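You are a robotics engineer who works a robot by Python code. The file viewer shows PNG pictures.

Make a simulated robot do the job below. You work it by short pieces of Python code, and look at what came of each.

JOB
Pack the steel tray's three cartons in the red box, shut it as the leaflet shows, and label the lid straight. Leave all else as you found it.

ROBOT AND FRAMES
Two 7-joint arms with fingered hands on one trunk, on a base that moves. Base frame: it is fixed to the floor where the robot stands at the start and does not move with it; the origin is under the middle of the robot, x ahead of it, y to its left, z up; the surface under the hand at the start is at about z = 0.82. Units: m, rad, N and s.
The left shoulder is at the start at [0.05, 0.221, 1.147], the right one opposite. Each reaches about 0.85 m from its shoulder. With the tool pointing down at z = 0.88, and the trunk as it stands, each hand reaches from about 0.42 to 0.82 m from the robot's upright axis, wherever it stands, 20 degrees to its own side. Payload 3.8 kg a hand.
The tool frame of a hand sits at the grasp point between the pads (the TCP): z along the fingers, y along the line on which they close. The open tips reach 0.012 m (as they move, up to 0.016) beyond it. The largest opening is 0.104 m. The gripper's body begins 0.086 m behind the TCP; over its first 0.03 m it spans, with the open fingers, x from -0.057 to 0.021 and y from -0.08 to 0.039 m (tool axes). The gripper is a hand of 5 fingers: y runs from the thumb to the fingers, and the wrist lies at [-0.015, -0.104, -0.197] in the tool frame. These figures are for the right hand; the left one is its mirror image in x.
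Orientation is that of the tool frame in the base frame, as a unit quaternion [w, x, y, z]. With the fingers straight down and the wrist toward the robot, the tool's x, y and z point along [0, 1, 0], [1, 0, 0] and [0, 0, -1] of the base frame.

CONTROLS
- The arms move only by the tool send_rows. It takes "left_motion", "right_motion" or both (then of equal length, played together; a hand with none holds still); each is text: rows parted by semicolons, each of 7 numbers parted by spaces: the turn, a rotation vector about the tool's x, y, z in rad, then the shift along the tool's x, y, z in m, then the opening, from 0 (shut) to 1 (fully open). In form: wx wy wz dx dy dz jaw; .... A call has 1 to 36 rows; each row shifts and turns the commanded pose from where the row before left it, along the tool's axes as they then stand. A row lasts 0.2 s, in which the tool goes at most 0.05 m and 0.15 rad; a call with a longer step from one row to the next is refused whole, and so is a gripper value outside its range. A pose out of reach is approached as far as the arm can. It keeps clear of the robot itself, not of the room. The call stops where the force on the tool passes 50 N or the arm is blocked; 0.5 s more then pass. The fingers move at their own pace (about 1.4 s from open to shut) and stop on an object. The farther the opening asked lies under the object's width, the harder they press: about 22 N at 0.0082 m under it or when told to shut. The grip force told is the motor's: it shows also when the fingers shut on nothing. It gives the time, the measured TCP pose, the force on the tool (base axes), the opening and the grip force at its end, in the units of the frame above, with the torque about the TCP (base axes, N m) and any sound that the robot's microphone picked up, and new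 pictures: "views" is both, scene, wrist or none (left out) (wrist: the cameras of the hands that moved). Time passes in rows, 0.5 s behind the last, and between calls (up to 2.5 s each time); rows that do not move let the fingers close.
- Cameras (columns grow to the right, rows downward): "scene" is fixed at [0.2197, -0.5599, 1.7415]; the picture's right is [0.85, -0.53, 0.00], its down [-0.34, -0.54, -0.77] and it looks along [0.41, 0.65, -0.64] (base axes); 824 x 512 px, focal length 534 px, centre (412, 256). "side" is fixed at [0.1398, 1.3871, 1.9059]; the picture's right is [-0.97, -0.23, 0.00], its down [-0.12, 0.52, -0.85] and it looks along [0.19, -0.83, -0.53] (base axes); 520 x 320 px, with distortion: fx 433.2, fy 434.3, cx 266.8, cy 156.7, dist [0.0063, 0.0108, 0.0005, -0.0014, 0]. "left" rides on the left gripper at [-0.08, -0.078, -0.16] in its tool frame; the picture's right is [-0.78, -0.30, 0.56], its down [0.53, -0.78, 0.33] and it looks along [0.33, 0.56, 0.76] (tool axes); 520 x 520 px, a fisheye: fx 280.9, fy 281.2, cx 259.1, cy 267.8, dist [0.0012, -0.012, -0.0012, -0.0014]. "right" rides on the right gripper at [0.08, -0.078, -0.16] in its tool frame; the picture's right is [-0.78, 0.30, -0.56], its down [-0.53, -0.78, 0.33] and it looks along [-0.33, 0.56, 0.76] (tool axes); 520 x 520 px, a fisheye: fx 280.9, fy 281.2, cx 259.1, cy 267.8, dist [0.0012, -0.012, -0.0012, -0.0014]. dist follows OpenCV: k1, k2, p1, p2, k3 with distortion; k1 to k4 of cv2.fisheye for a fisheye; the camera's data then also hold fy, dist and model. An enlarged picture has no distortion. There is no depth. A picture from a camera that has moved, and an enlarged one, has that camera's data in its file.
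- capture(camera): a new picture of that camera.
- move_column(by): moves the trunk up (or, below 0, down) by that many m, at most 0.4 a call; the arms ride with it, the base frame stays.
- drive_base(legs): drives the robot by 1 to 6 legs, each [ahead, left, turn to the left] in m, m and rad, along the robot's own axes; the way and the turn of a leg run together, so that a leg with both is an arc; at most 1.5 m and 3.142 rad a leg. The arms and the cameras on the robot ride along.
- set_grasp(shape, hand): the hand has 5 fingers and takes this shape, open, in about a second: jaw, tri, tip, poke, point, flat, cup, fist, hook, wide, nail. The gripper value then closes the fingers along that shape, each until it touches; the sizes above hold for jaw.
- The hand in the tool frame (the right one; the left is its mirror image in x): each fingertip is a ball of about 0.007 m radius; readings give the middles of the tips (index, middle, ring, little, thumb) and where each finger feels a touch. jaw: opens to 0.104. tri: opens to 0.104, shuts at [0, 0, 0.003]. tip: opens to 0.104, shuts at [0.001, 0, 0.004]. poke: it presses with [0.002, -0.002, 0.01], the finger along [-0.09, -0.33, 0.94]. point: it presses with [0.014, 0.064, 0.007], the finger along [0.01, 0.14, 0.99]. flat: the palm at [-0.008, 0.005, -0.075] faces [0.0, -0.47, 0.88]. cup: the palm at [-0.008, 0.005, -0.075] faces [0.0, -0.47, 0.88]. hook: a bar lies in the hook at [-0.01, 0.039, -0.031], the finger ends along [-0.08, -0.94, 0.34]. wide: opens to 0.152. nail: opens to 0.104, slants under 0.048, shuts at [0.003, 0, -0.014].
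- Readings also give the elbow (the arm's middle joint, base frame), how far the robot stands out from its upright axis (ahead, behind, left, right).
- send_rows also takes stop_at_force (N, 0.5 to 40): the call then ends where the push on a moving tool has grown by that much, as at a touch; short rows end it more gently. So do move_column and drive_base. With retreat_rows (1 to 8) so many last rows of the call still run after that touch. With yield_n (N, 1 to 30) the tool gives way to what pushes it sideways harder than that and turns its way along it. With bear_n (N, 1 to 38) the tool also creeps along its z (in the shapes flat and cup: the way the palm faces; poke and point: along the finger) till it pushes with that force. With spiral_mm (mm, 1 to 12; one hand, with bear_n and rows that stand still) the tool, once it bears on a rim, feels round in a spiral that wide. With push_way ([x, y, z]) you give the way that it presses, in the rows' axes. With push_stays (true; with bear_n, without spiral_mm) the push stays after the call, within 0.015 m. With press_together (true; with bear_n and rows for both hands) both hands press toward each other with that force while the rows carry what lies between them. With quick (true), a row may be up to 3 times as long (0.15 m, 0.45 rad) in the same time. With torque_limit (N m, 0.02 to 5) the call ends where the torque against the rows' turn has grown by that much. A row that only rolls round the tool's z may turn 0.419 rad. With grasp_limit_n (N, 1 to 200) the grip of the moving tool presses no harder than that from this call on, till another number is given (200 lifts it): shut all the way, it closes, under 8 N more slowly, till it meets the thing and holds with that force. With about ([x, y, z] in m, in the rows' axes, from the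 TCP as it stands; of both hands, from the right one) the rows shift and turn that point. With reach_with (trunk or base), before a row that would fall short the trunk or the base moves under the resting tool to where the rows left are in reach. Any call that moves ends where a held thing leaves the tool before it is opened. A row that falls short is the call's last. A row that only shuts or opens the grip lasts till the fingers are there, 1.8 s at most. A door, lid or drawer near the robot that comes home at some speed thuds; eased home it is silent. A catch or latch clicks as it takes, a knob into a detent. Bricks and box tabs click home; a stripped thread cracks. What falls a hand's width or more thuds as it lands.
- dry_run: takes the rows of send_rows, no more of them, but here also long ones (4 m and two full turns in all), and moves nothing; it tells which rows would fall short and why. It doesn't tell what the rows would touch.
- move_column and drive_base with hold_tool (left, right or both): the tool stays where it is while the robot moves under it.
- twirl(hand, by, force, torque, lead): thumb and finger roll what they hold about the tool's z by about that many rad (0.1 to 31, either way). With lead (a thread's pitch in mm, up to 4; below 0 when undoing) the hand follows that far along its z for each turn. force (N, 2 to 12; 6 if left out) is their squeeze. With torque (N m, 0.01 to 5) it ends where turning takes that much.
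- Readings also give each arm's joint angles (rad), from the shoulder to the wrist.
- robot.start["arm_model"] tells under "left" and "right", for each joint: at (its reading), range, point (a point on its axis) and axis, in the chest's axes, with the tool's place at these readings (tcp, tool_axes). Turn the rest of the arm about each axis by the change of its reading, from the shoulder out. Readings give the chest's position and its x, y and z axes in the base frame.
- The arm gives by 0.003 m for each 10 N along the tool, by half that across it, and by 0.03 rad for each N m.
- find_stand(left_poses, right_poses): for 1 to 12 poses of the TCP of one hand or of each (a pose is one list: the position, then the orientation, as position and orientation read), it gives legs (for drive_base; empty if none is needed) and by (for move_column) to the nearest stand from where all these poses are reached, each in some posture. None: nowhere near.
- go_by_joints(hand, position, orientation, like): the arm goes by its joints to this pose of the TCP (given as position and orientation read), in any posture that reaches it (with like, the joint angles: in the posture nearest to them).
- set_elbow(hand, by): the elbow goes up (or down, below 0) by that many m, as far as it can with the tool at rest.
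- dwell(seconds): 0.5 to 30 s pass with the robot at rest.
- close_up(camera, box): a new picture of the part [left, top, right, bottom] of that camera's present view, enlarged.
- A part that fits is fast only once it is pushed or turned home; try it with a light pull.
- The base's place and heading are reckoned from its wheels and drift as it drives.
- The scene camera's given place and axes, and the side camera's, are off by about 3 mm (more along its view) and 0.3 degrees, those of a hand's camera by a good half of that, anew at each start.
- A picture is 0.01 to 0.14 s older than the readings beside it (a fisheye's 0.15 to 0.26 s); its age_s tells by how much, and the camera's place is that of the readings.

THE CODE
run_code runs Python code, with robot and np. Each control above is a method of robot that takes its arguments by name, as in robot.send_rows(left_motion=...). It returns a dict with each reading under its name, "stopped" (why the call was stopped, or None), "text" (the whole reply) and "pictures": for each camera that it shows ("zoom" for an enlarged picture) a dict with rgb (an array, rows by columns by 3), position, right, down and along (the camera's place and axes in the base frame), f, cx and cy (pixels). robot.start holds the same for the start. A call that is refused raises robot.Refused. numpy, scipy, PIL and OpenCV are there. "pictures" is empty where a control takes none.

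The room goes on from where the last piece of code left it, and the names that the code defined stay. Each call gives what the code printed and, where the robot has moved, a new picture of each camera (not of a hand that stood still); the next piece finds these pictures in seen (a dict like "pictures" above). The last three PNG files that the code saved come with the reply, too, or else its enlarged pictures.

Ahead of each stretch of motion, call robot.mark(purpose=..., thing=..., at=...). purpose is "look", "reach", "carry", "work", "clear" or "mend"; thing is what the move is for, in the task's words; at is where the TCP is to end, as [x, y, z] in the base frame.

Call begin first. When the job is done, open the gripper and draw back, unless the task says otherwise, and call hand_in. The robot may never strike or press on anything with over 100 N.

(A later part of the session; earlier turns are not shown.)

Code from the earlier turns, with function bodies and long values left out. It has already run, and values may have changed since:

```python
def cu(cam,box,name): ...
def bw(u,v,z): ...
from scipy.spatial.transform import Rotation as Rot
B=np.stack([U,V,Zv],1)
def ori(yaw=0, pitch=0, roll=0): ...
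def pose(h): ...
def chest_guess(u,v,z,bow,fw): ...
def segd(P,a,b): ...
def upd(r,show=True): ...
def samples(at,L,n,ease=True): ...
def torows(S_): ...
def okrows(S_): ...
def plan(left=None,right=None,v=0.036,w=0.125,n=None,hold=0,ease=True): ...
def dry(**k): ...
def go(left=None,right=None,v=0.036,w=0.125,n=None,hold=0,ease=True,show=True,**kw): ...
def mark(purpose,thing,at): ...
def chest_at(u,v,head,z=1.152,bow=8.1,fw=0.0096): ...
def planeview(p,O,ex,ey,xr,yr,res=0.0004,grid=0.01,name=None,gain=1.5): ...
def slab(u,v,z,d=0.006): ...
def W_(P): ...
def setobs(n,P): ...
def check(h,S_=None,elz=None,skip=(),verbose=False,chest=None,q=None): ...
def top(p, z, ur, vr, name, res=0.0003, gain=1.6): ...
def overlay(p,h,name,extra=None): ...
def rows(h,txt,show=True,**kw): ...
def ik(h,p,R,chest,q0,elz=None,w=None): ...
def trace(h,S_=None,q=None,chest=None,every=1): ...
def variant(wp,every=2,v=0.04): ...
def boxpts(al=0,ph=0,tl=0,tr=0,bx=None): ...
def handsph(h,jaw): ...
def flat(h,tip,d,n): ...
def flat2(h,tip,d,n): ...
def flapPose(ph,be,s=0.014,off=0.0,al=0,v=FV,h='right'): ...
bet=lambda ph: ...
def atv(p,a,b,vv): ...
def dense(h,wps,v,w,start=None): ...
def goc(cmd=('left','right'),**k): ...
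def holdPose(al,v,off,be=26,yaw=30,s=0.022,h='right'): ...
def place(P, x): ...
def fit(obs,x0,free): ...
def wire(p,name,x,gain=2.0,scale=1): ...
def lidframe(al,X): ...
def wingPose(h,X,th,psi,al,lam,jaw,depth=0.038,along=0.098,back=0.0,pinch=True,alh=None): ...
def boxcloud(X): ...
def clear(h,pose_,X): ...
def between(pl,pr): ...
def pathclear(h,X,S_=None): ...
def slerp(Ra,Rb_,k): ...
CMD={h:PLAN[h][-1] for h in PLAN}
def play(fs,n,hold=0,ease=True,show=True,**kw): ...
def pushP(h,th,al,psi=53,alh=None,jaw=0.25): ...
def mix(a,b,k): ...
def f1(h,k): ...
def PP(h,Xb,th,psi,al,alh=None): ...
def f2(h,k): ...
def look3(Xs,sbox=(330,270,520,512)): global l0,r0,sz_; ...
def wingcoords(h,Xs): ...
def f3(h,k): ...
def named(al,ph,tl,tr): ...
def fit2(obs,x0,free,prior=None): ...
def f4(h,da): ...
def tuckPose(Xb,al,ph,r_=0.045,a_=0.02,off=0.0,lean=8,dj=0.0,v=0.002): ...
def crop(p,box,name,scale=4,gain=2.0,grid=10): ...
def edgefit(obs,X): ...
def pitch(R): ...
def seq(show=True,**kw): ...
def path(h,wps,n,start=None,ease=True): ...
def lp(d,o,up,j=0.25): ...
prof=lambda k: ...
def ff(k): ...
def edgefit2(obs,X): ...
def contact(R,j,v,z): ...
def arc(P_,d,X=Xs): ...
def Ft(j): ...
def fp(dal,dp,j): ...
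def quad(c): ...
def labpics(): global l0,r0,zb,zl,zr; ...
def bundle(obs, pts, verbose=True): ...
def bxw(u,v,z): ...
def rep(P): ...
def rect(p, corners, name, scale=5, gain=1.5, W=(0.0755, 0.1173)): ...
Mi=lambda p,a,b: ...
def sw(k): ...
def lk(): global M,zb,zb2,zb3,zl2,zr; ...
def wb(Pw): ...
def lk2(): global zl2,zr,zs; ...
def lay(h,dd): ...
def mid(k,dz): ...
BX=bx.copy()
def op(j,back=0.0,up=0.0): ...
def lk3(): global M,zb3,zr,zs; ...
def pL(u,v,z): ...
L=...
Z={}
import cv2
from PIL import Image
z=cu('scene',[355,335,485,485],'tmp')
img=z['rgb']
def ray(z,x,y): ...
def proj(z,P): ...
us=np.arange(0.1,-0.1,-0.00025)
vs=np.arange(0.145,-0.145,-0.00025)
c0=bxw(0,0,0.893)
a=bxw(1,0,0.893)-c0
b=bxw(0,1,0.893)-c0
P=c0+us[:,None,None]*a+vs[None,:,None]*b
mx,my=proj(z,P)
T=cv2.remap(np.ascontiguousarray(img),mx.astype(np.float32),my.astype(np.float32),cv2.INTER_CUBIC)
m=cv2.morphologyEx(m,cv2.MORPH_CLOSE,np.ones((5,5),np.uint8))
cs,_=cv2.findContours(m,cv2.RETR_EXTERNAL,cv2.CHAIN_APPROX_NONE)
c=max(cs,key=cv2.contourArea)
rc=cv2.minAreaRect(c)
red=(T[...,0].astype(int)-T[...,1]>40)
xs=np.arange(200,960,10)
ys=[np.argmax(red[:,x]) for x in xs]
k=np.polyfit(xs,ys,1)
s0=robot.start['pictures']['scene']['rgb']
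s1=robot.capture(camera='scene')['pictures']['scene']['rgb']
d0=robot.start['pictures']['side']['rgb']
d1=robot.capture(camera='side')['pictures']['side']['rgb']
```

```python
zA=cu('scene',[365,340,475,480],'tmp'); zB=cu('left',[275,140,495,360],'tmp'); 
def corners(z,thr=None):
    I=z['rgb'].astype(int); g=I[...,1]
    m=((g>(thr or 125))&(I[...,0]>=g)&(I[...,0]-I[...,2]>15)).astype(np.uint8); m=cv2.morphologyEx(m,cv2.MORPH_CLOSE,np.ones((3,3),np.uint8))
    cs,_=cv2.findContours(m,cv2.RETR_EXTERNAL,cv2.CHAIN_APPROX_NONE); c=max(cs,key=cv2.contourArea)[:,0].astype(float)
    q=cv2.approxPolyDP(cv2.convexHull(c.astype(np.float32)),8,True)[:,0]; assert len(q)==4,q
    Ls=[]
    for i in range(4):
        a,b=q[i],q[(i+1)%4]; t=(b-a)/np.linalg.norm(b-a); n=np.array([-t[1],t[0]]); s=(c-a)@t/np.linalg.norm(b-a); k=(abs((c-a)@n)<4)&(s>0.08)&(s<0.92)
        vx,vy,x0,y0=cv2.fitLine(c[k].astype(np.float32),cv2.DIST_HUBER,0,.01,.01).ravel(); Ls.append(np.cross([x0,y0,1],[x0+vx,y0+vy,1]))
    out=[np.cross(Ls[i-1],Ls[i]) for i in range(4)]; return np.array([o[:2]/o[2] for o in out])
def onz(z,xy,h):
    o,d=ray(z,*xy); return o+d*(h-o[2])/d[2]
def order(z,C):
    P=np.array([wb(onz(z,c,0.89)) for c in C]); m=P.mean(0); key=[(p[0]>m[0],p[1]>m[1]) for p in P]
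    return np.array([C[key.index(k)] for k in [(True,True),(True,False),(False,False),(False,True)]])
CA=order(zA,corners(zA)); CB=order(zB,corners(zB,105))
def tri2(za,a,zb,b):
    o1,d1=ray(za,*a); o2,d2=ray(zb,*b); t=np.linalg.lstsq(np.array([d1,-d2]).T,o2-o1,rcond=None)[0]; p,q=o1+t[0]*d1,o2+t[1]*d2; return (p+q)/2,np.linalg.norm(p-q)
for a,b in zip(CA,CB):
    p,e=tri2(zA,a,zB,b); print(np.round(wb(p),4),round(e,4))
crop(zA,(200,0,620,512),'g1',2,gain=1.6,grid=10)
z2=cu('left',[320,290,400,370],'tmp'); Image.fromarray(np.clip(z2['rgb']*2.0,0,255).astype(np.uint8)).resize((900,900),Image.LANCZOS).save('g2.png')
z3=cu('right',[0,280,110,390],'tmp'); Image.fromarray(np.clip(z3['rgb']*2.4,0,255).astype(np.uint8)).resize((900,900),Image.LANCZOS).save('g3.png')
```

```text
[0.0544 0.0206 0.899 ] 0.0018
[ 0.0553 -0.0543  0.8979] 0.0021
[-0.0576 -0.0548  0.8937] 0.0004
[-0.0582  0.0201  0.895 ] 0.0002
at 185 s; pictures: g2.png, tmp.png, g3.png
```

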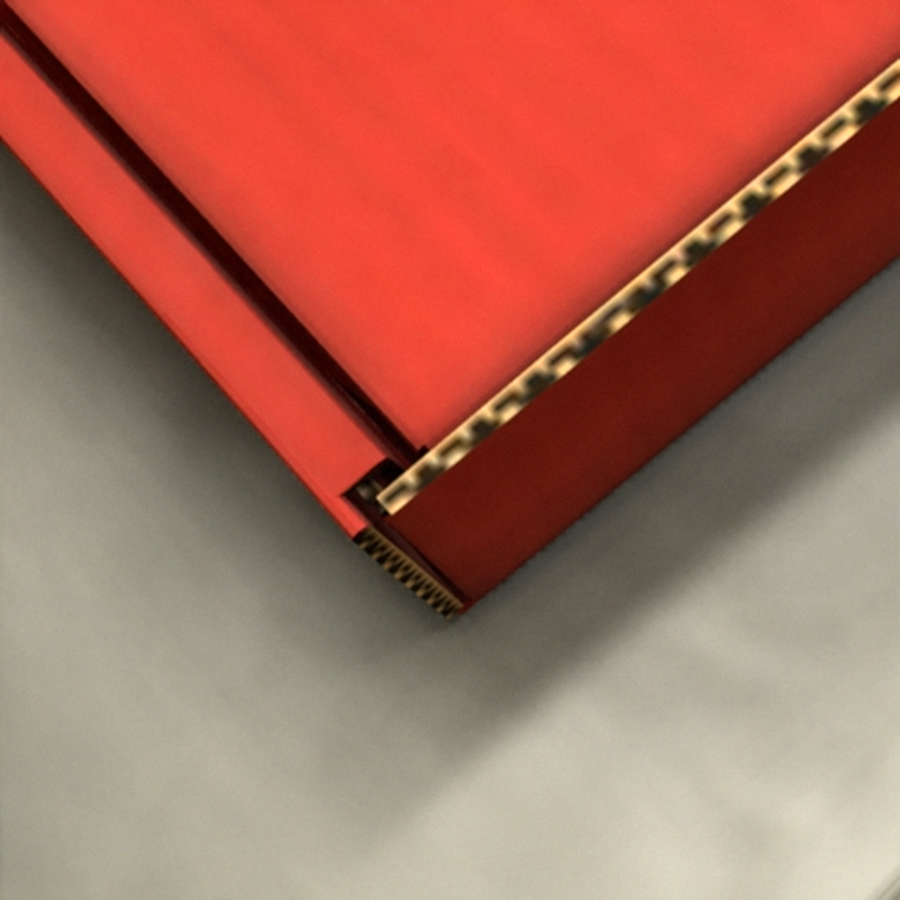

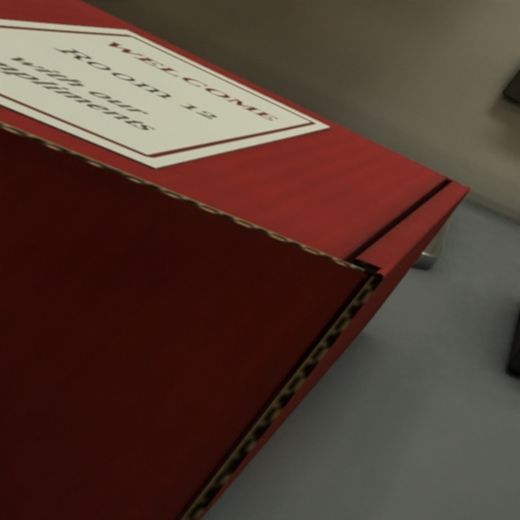

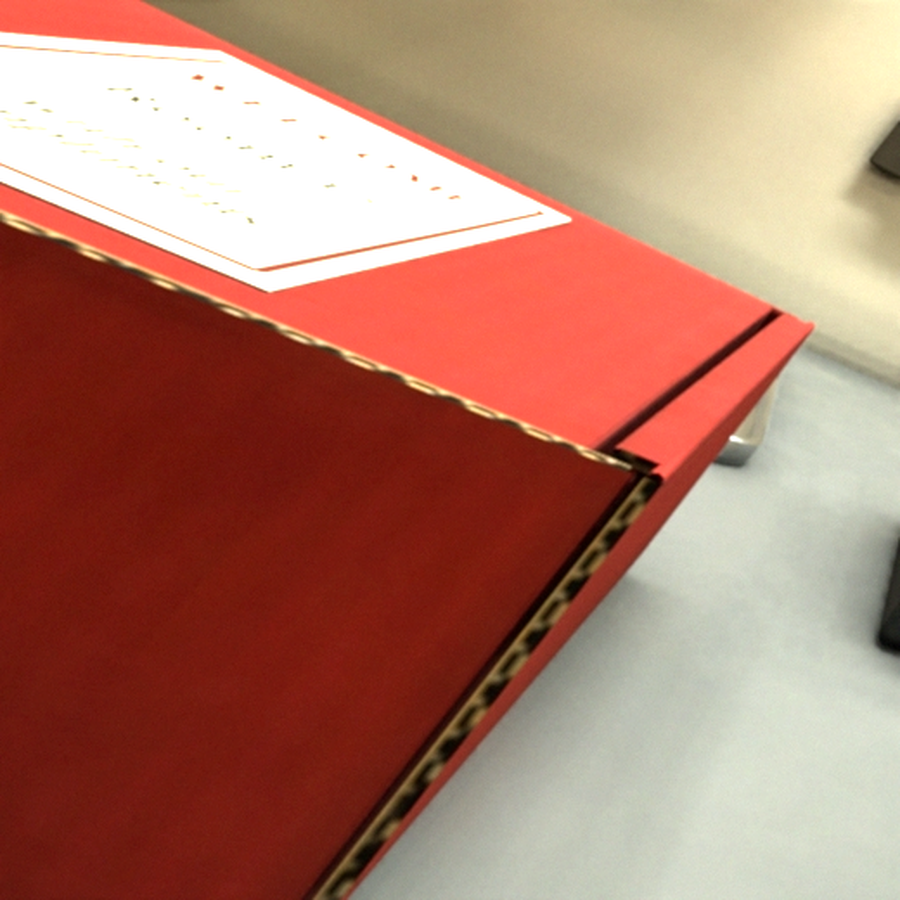

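```python
import linecache
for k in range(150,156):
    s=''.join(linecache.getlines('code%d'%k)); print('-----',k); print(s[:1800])
z3=cu('right',[0,255,60,315],'tmp'); Image.fromarray(np.clip(z3['rgb']*1.5,0,255).astype(np.uint8)).resize((900,900),Image.LANCZOS).save('g3.png')
z2=cu('left',[335,165,415,245],'tmp'); Image.fromarray(np.clip(z2['rgb']*1.4,0,255).astype(np.uint8)).resize((900,900),Image.LANCZOS).save('g2.png')
z1=cu('scene',[380,375,460,435],'tmp'); Image.fromarray(np.clip(z1['rgb']*1.3,0,255).astype(np.uint8)).resize((1236,768),Image.LANCZOS).save('g1.png')
import os; os.utime('g3.png'); os.utime('g2.png')
```

```text
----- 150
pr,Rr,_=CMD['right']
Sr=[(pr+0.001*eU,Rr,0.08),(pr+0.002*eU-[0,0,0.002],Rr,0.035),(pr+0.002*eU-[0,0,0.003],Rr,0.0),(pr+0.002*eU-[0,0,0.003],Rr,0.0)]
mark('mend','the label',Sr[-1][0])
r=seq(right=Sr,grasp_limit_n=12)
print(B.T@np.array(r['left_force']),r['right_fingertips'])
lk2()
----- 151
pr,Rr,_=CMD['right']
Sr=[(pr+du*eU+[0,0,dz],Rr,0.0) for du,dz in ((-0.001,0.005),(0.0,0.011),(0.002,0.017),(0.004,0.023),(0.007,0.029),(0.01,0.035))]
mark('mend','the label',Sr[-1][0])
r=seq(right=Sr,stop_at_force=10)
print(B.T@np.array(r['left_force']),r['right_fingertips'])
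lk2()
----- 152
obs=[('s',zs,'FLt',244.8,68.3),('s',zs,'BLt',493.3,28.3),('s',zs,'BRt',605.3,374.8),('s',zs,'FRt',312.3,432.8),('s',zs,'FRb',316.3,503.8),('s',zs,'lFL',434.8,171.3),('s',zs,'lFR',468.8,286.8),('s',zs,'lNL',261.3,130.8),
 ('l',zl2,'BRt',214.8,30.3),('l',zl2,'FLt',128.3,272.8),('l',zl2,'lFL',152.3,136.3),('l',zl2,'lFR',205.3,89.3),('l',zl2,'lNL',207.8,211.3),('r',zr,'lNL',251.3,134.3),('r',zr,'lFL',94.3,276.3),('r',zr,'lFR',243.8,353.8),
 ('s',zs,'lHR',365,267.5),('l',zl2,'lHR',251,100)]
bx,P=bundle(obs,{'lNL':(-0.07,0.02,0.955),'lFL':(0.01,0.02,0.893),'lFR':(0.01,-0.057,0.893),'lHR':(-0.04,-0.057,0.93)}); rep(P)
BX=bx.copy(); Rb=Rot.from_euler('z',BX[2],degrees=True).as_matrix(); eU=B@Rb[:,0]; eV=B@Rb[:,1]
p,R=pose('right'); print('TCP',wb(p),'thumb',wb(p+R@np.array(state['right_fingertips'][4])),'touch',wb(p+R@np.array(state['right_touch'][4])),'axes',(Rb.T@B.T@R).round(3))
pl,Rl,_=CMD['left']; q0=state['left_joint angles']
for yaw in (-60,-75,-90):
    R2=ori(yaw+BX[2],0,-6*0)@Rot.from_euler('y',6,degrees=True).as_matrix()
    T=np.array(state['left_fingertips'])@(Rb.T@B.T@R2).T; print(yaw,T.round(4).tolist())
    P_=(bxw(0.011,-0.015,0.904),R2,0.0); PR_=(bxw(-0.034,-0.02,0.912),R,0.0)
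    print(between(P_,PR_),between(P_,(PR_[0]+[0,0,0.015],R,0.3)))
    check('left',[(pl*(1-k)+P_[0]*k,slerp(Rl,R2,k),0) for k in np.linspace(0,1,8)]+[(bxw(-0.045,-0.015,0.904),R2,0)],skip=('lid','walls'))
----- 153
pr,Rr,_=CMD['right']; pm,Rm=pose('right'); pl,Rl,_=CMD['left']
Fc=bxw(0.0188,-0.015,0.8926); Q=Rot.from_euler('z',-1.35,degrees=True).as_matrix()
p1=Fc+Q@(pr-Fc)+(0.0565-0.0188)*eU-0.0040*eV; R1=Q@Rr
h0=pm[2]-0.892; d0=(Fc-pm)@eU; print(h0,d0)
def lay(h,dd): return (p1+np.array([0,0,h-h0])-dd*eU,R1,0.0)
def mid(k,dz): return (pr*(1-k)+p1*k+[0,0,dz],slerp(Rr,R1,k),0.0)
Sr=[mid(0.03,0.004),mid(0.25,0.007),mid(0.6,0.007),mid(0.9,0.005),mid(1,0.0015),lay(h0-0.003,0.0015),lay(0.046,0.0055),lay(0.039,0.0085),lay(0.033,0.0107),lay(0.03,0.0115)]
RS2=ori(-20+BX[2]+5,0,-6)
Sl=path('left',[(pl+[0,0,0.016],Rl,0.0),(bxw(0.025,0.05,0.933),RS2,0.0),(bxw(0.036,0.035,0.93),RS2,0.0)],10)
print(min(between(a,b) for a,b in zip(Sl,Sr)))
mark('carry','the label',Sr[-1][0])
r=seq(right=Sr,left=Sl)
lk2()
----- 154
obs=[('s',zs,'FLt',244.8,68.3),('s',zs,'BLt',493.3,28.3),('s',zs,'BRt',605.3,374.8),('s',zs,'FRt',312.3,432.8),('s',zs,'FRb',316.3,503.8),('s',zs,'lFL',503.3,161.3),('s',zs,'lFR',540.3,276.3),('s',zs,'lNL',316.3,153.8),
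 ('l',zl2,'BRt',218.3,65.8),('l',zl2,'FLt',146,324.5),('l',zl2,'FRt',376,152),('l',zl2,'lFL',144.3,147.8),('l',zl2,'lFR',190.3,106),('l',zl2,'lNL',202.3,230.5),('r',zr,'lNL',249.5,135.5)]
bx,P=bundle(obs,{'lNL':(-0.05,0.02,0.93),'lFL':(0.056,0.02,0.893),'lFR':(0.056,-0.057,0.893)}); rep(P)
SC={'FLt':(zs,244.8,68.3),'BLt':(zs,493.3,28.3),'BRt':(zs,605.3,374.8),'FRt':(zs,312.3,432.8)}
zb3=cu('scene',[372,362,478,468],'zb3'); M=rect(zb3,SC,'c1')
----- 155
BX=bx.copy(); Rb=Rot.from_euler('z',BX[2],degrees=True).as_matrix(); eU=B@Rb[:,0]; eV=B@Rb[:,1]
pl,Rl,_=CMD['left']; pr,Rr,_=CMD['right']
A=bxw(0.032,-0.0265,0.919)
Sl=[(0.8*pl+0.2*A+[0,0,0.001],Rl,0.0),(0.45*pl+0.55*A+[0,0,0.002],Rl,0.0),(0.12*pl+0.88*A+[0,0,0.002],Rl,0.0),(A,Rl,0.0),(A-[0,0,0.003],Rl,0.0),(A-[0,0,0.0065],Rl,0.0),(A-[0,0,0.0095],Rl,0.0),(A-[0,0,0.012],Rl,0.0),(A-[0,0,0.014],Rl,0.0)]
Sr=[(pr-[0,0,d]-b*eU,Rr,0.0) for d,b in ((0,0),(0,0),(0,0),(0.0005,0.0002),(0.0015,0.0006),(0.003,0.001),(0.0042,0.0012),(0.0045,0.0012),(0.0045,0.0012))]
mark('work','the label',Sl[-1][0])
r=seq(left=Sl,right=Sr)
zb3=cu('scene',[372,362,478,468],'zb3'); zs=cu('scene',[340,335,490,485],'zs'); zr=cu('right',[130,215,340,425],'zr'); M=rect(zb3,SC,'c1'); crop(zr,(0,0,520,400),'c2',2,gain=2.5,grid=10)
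at 190 s; pictures: g1.png, g2.png, g3.png
```

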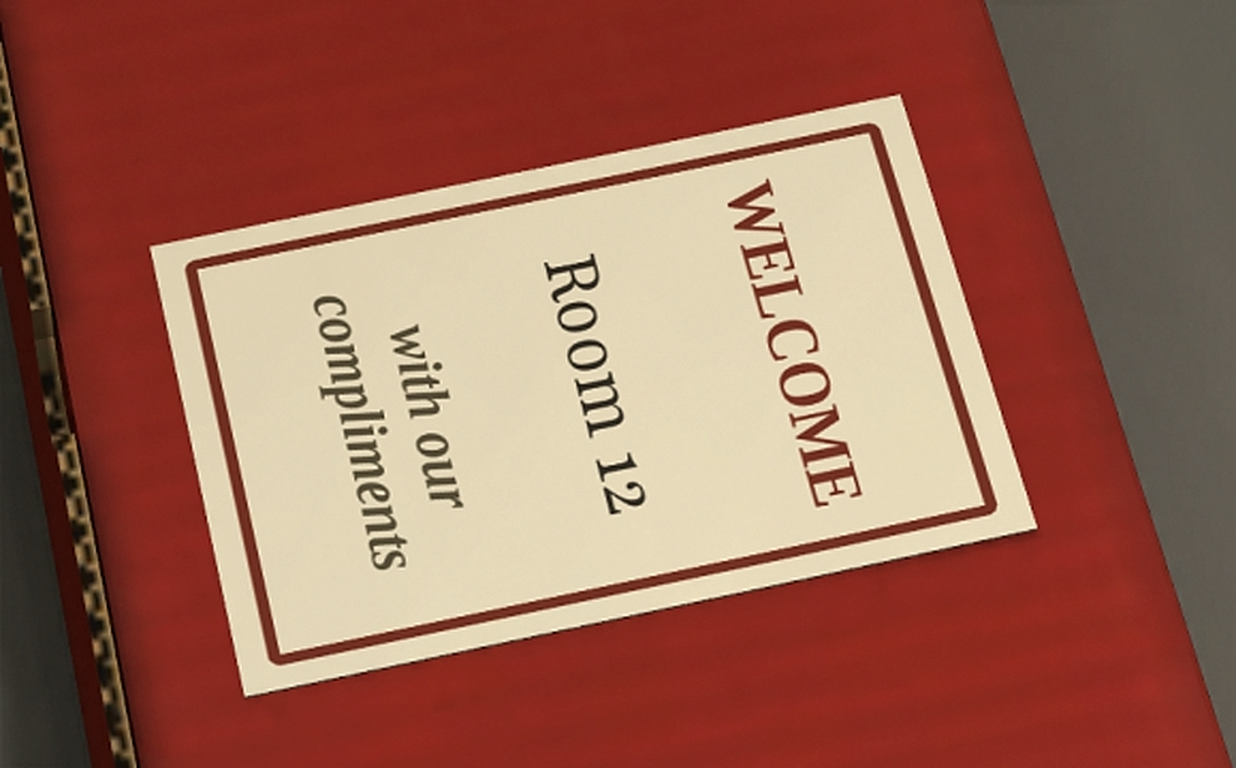

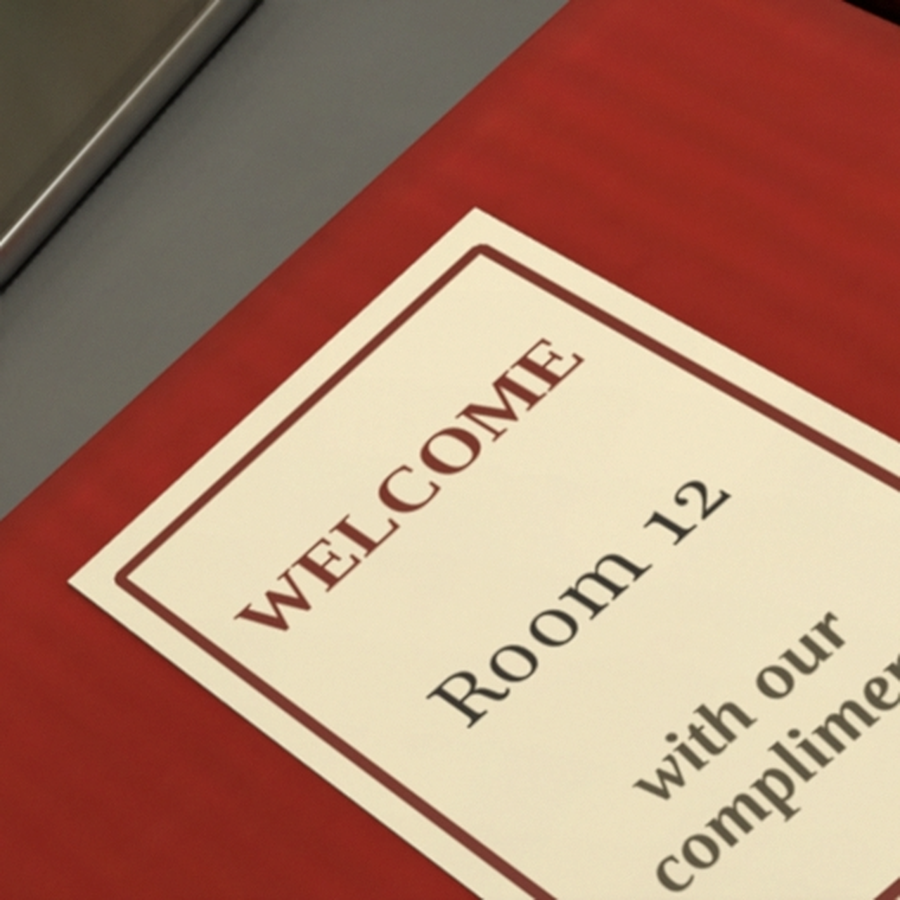

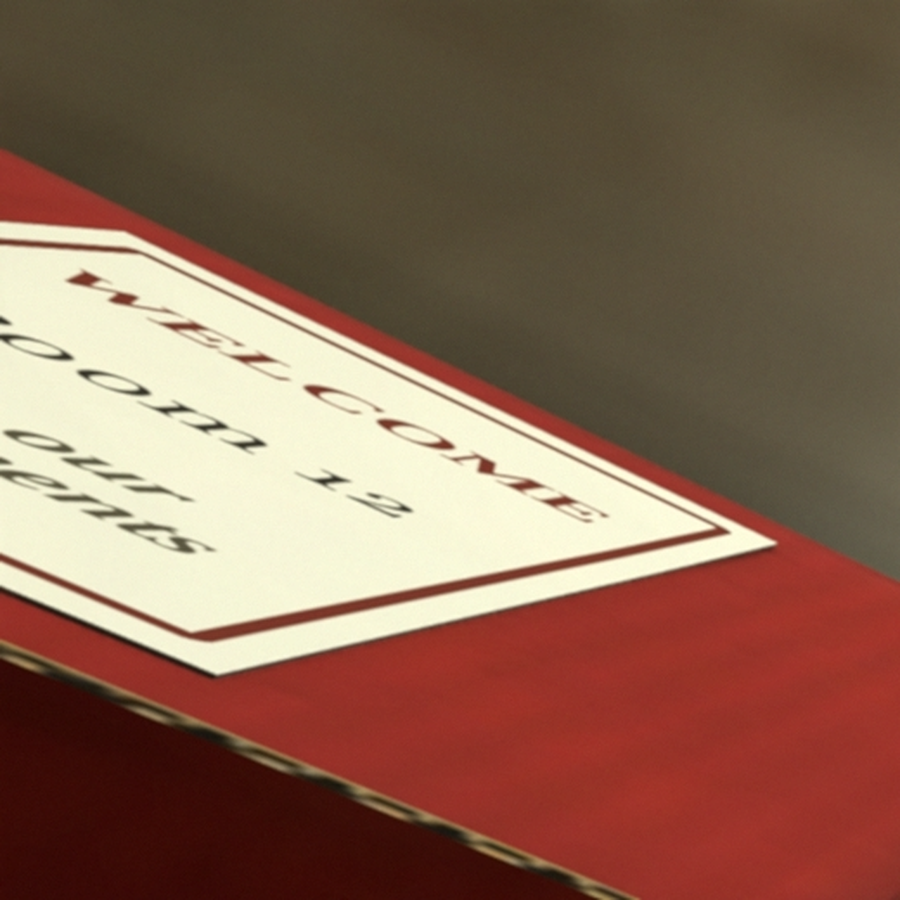

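```python
from scipy.ndimage import map_coordinates
def edge(z,a,b,ch=1,n=40):
    I=z['rgb'][...,ch].astype(float); a=np.array(a,float); b=np.array(b,float); t=(b-a)/np.linalg.norm(b-a); nn=np.array([-t[1],t[0]]); out=[]
    for s in np.linspace(0.03,0.97,n):
        w=np.arange(-5,5.01,0.25); prof=np.mean([map_coordinates(I,[(a+(b-a)*s+t*k)[1]+w*nn[1],(a+(b-a)*s+t*k)[0]+w*nn[0]],order=1) for k in (-2,-1,0,1,2)],0)
        if prof[0]<prof[-1]: prof=prof[::-1]; w=w[::-1]
        th=(prof.max()+prof[-1])/2; i=np.where(prof>th)[0][-1]; i=min(i,len(w)-2); out.append(w[i]+(w[i+1]-w[i])*(prof[i]-th)/(prof[i]-prof[i+1]))
    out=np.array(out); s=np.linspace(0.03,0.97,n); k=np.polyfit(s[:n*2//3],out[:n*2//3],1); return out-np.polyval(k,s)
k=520/900
res=edge(z3,(217*k,675*k),(776*k,543*k),n=24)
Pc=bxw(0.045,-0.055,0.897); px=np.linalg.norm(np.array(proj(z3,Pc+[0,0,0.001]))-np.array(proj(z3,Pc)))
print('px per mm of height',px); print((res/px).round(2))
k=824/1236
res=edge(z1,(246*k,695*k),(1037*k,528*k),n=24); px=np.linalg.norm(np.array(proj(z1,Pc+[0,0,0.001]))-np.array(proj(z1,Pc))); print(px,(res/px).round(2))
res=edge(z1,(151*k,246*k),(901*k,95*k),n=24); print((res/px).round(2))
z4=cu('scene',[425,395,460,425],'tmp'); Image.fromarray(np.clip(z4['rgb']*1.5,0,255).astype(np.uint8)).save('g4.png')
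```

```text
px per mm of height 4.951334919663641
[-0.   -0.   -0.    0.    0.01 -0.    0.   -0.    0.   -0.   -0.01  0.
  0.    0.    0.    0.   -0.01  0.   -0.   -0.03 -0.05 -0.09 -0.12 -0.15]
2.7077204995607365 [-0.02  0.    0.03 -0.02 -0.04 -0.    0.01  0.05  0.04 -0.06  0.    0.01
  0.01  0.02 -0.02 -0.03  0.   -0.02 -0.1  -0.09 -0.11 -0.15 -0.25 -0.25]
[-0.02 -0.    0.03  0.01  0.01 -0.03 -0.01  0.01 -0.   -0.02 -0.    0.
  0.03  0.01 -0.01 -0.01  0.02 -0.05 -0.11 -0.14 -0.16 -0.21 -0.25 -0.3 ]
at 192 s; pictures: tmp.png, g4.png
```

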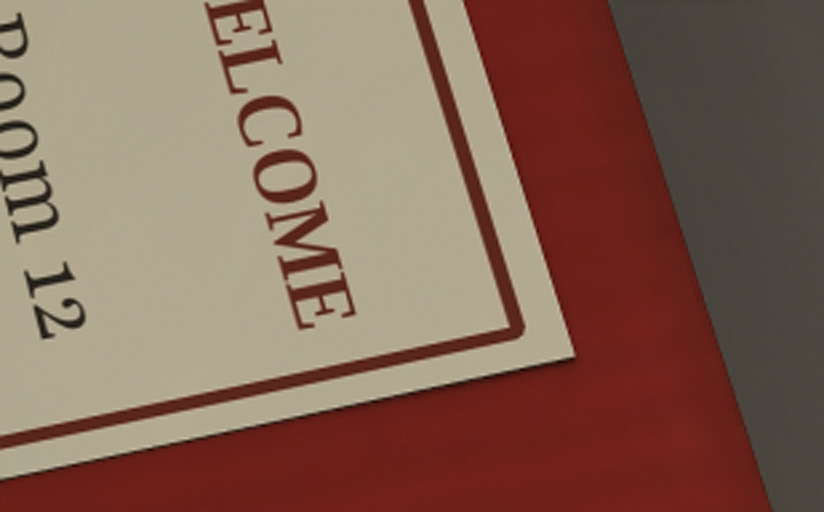

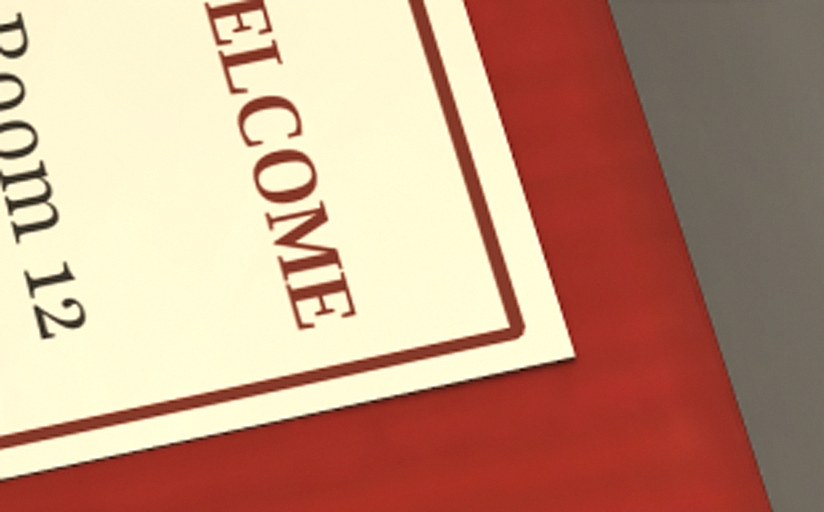

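```python
pl,Rl,jl=CMD['left']
Rb=Rot.from_euler('z',BX[2],degrees=True).as_matrix()
tips=np.array([[-0.006,0.007,0.004],[0.011,0.007,0.004],[0.027,0.008,0],[0.042,0.01,-0.012],[0,-0.008,0.003]])
for nm,R2 in (('now',Rl),('y-14',ori(-14,0,-6)),('y-7',ori(-7,0,-6)),('y-7r0',ori(-7,0,0))):
    print(nm,(tips@(Rb.T@B.T@R2).T).round(4).tolist())
R2=ori(-10,0,-3)
A=bxw(0.041,-0.021,0.914)
print((tips@(Rb.T@B.T@R2).T+wb(A)).round(4))
Sl=path('left',[(bxw(0.02,0.04,0.975),slerp(Rl,R2,0.7),0.2),(bxw(0.04,-0.018,0.935),R2,0.0),(A,R2,0.0)],11)
for s in Sl: print(wb(s[0]).round(3),round(s[2],2))
check('left',[CMD['left']]+Sl,skip=('lid','walls')); print(min(between(s,CMD['right']) for s in Sl))
print(robot.dry_run(left_motion='; '.join(torows([CMD['left']]+Sl)))['text'])
```

```text
now [[0.0052, -0.0079, -0.0033], [0.0094, 0.0084, -0.0051], [0.0145, 0.024, -0.0027], [0.0204, 0.0392, 0.0077], [-0.0078, 0.0017, -0.003]]
y-14 [[0.0062, -0.0072, -0.0034], [0.0082, 0.0096, -0.0051], [0.0111, 0.0257, -0.0028], [0.0151, 0.0415, 0.0075], [-0.008, 0.0006, -0.003]]
y-7 [[0.007, -0.0064, -0.0034], [0.007, 0.0105, -0.0051], [0.0079, 0.0269, -0.0028], [0.0099, 0.043, 0.0075], [-0.008, -0.0003, -0.003]]
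y-7r0 [[0.007, -0.006, -0.004], [0.007, 0.011, -0.004], [0.0079, 0.027, 0.0], [0.0099, 0.042, 0.012], [-0.008, -0.0, -0.003]]
[[ 0.0477 -0.0275  0.9103]
 [ 0.0485 -0.0106  0.9094]
 [ 0.0503  0.0055  0.9126]
 [ 0.0531  0.021   0.9238]
 [ 0.033  -0.0208  0.911 ]]
[-0.044  0.143  1.025] 0.92
[-0.031  0.129  1.021] 0.78
[-0.02   0.113  1.014] 0.64
[-0.009  0.096  1.006] 0.52
[0.002 0.078 0.996] 0.4
[0.012 0.059 0.985] 0.29
[0.021 0.039 0.974] 0.19
[0.03  0.011 0.961] 0.09
[ 0.038 -0.013  0.943] 0.01
[ 0.041 -0.02   0.925] 0.0
[ 0.041 -0.021  0.914] 0.0
left {} ikerr 0.0 elbow end [-0.25   0.304  1.074] min z 1.074 q [ 1.4   0.53 -1.31  1.7   0.81 -1.29  1.  ]
(0.088, 'cam', 'finger')
every row is in reach
left fingertips at the last pose, as now bent (base frame): [[0.622, -0.119, 0.904], [0.629, -0.104, 0.902], [0.637, -0.088, 0.905], [0.641, -0.073, 0.923], [0.518, -0.067, 0.907]]
at 194 s; pictures: scene, side
```

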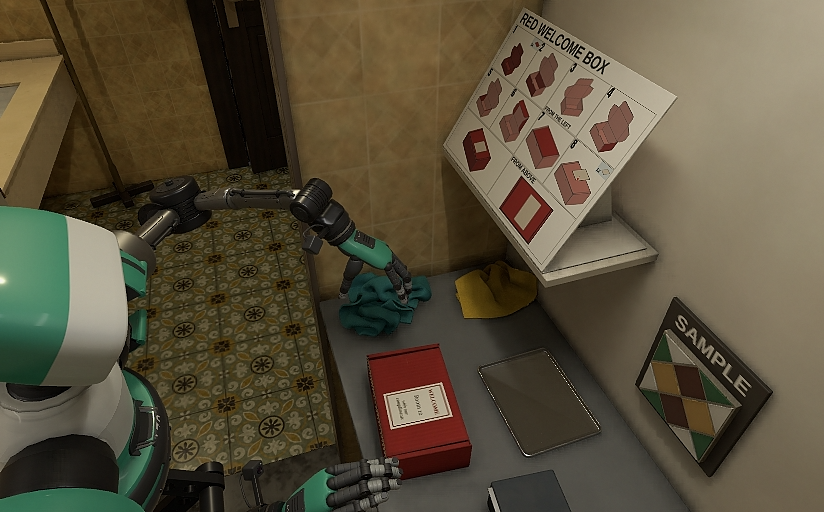

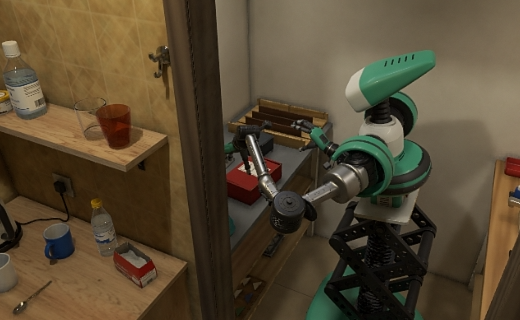

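```python
pl,Rl=pose('left'); CMD['left']=(pl,Rl,1.0)
A=bxw(0.040,-0.021,0.912)
Sl=path('left',[(bxw(0.02,0.04,0.975),slerp(Rl,R2,0.7),0.15),(bxw(0.039,-0.018,0.935),R2,0.0),(A,R2,0.0)],11)
mark('reach','the far end of the label',A)
r=seq(left=Sl)
print(wb(r['left_position']),r['left_finger_gap'])
if np.linalg.norm(r['left_force'])<14 and r['stopped'] is None:
    mark('work','the far end of the label',A-[0,0,0.005])
    r=rows('left','; '.join(['0 0 0 0 0 0 0']*6),bear_n=12)
    p,R=pose('left'); print(wb(p),B.T@np.array(r['left_force']),[wb(p+R@np.array(t)).round(3).tolist() for t in r['left_fingertips']],r.get('left_touch'))
```

```text
t 197.5 stopped: None
  left box [ 0.0126 -0.02    0.9117] F [0.9, 0.5, -0.2] gap 0.0 grip 8.1 elbow [-0.252  0.304  1.076] q [1.395, 0.543, -1.316, 1.714, 0.81, -1.281, 1.007]
  right box [-0.1438 -0.1902  0.986 ] F [-0.2, 0.8, 0.6] gap 0.1028 grip 0.0 elbow [-0.418 -0.493  1.003] q [0.696, 1.03, -1.506, 2.475, -1.285, -1.621, 1.609]
left err [-0.0018  0.0008 -0.0003] F box [ 0.8  0.7 -0.2]
[ 0.0381 -0.0204  0.9117] 0.0
t 198.9 stopped: None
  left box [ 0.0137 -0.0201  0.9064] F [0.7, 2.2, 12.2] gap 0.0 grip 14.7 elbow [-0.255  0.308  1.073] q [1.382, 0.545, -1.316, 1.714, 0.791, -1.265, 1.012]
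  right box [-0.1472 -0.1903  0.9878] F [-0.2, 0.5, -0.7] gap 0.1028 grip 0.0 elbow [-0.418 -0.493  1.003] q [0.695, 1.03, -1.506, 2.475, -1.285, -1.621, 1.609]
  left_touch [[-0.0021, 0.0038, 0.0078], None, None, None, None]
[ 0.0392 -0.0205  0.9064] [ 0.1791  2.3017 12.2   ] [[0.042, -0.028, 0.903], [0.042, -0.011, 0.902], [0.045, 0.008, 0.904], [0.048, 0.022, 0.917], [0.036, -0.019, 0.904]] [[-0.0021, 0.0038, 0.0078], None, None, None, None]
at 199 s; pictures: scene, left, side
```

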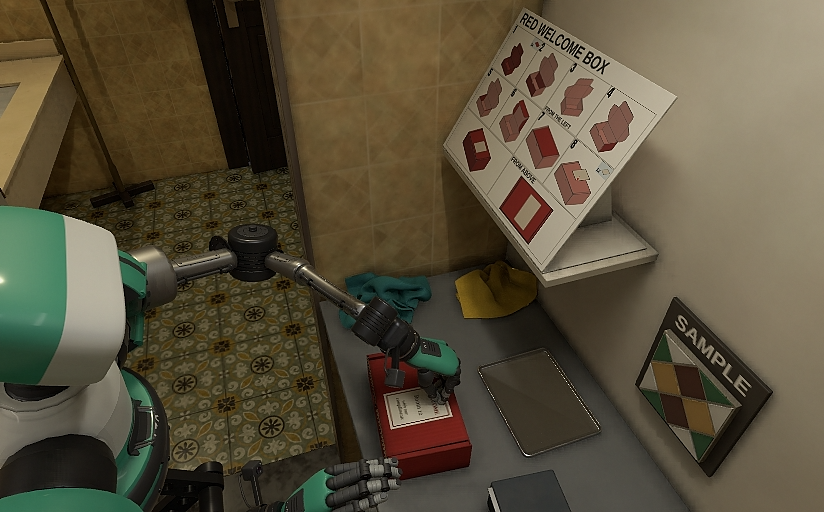

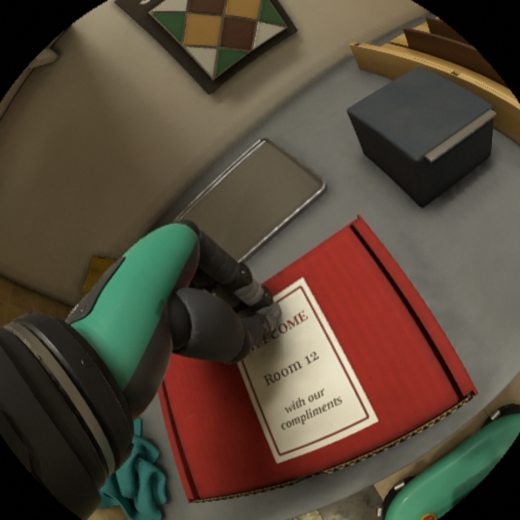

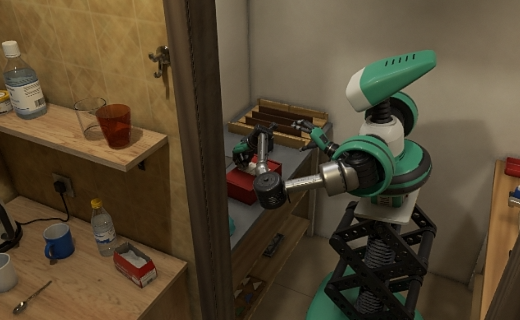

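```python
pl,Rl=pose('left'); CMD['left']=(pl,Rl,0.0)
E=bw(-0.05,0.16,1.025); RE=L[-1][1]
Sl=path('left',[(pl+[0,0,0.03],Rl,0.0),(bxw(0.02,0.04,0.98),slerp(Rl,RE,0.4),0.4),(E,RE,1.0)],11)
check('left',[CMD['left']]+Sl,skip=('lid','walls'))
mark('clear','the label',E)
r=seq(left=Sl)
z1=cu('scene',[380,375,460,435],'tmp'); z3=cu('right',[0,255,60,315],'tmp')
C1=order(z1,corners(z1)); print(C1.round(1))
Pc=bxw(0.045,-0.055,0.897); px=np.linalg.norm(np.array(proj(z1,Pc+[0,0,0.001]))-np.array(proj(z1,Pc)))
print((edge(z1,C1[2],C1[1],n=24)/px).round(2)); print((edge(z1,C1[3],C1[0],n=24)/px).round(2))
Image.fromarray(np.clip(z3['rgb']*1.5,0,255).astype(np.uint8)).resize((900,900),Image.LANCZOS).save('g3.png')
Image.fromarray(np.clip(z1['rgb']*1.3,0,255).astype(np.uint8)).resize((1236,768),Image.LANCZOS).save('g1.png')
zs=cu('scene',[340,335,490,485],'e1')
```

```text
left {} ikerr 0.0 elbow end [-0.372  0.44   1.124] min z 1.071 q [ 1.42  1.17 -1.03  2.01  1.39 -1.23  0.48]
t 201.6 stopped: None
  left box [-0.0509  0.1591  1.0217] F [-0.2, -0.2, 0.5] gap 0.0736 grip 0.0 elbow [-0.369  0.44   1.125] q [1.395, 1.164, -1.014, 2.018, 1.374, -1.248, 0.489]
  right box [-0.1453 -0.1902  0.9876] F [-0.9, 0.6, 0.5] gap 0.1028 grip 0.0 elbow [-0.418 -0.493  1.003] q [0.695, 1.03, -1.508, 2.473, -1.285, -1.621, 1.611]
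left err [-0.0009 -0.0009 -0.0033] F box [-0.1 -0.2  0.5]
[[599.   64.2]
 [690.1 351.9]
 [163.3 463.3]
 [100.4 164.5]]
[-0.04 -0.01  0.04  0.   -0.03 -0.    0.    0.06  0.04 -0.04 -0.01  0.
 -0.    0.05 -0.02 -0.04 -0.02 -0.03 -0.04 -0.02 -0.03 -0.02  0.   -0.01]
[-0.01 -0.    0.01  0.02 -0.01 -0.03 -0.02  0.01  0.01  0.01  0.02  0.
  0.04  0.01 -0.02 -0.03 -0.03 -0.05 -0.04 -0.03 -0.    0.02  0.02 -0.  ]
at 205 s; pictures: scene, left, side, g3.png, g1.png, e1.png
```

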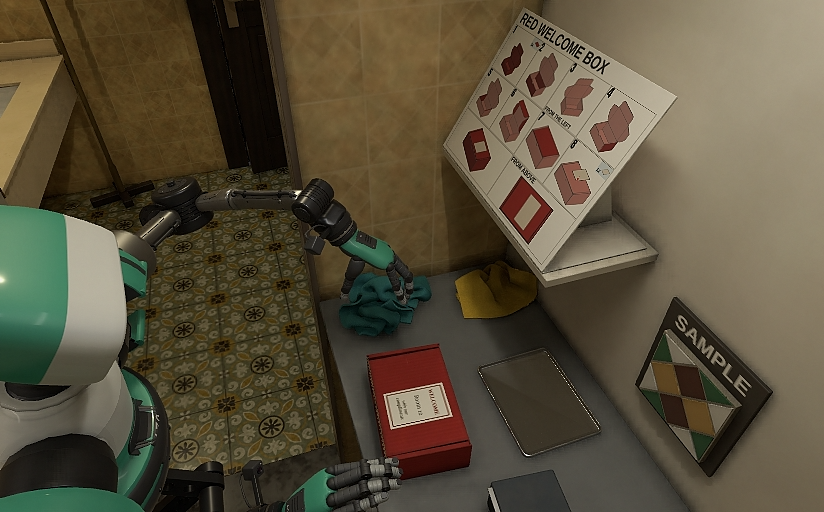

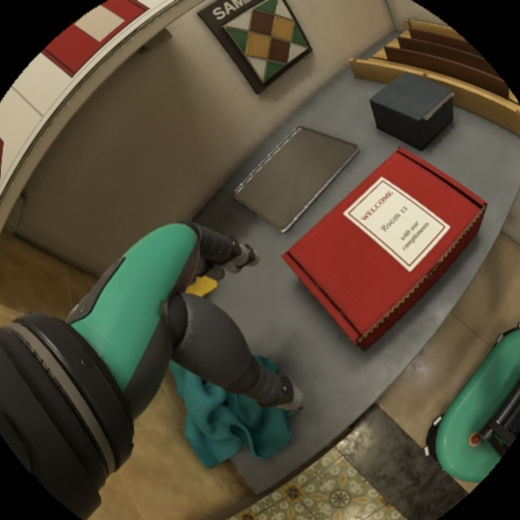

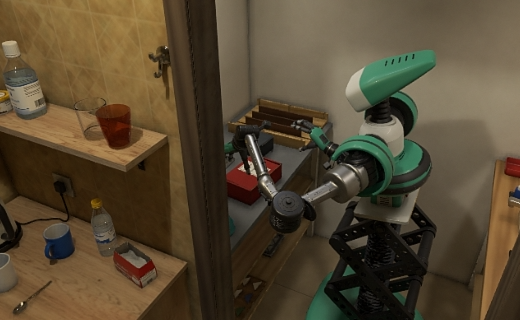

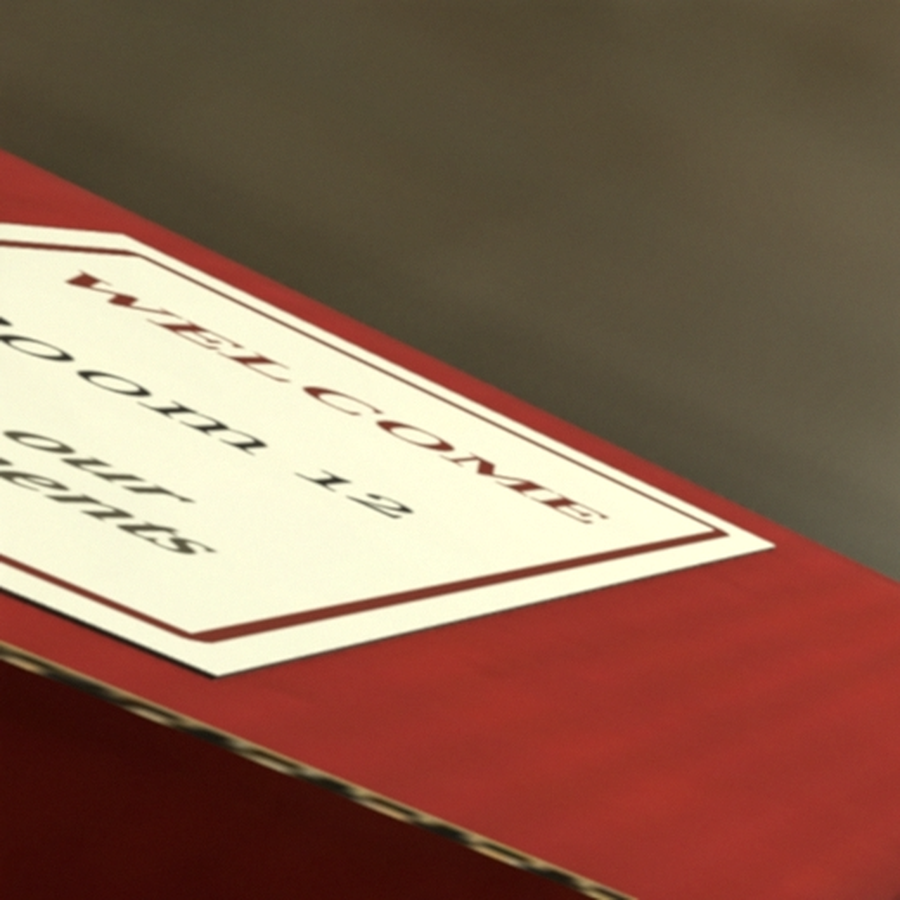

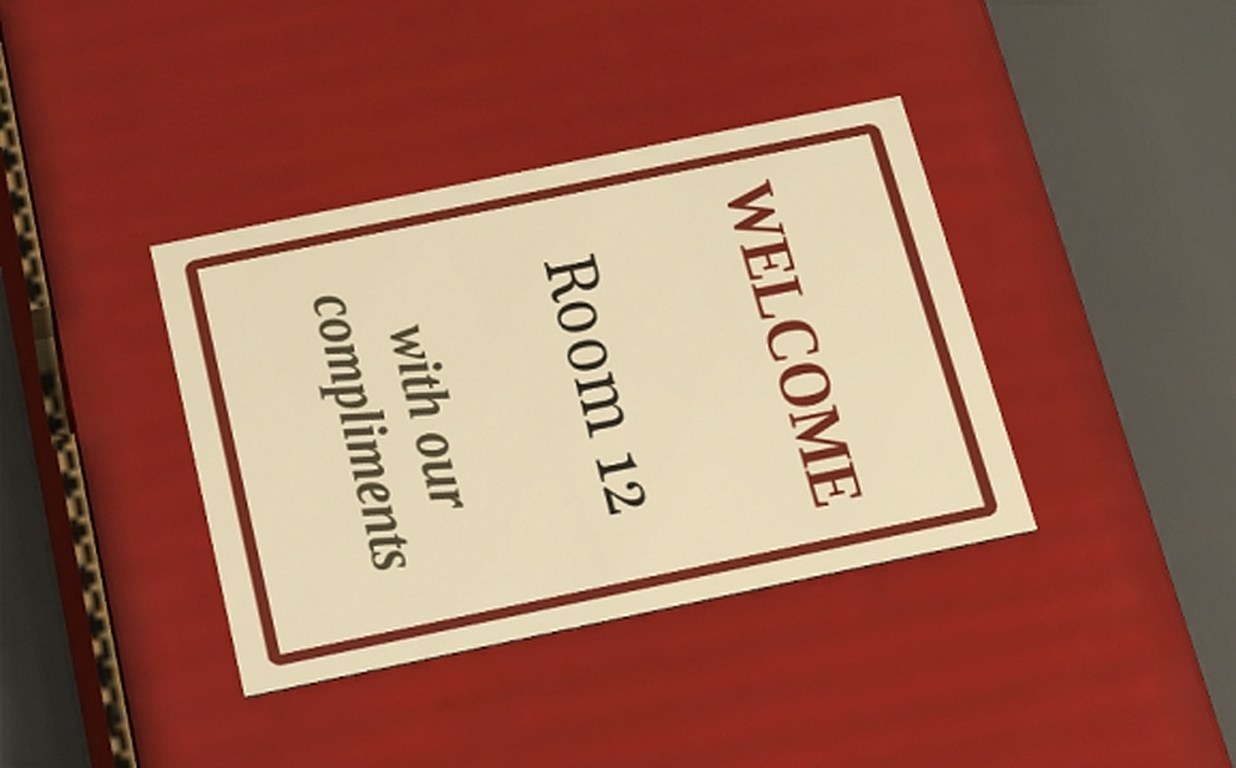

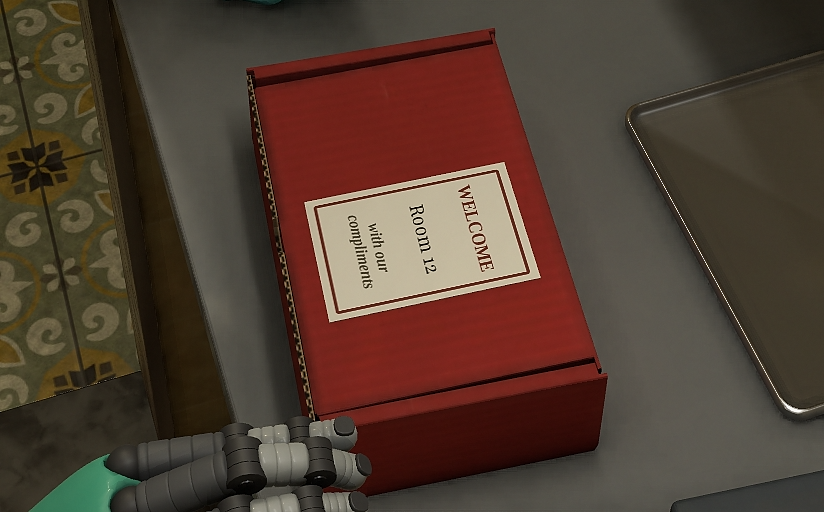

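Request:
hand_in()

```text
Handed in.
```

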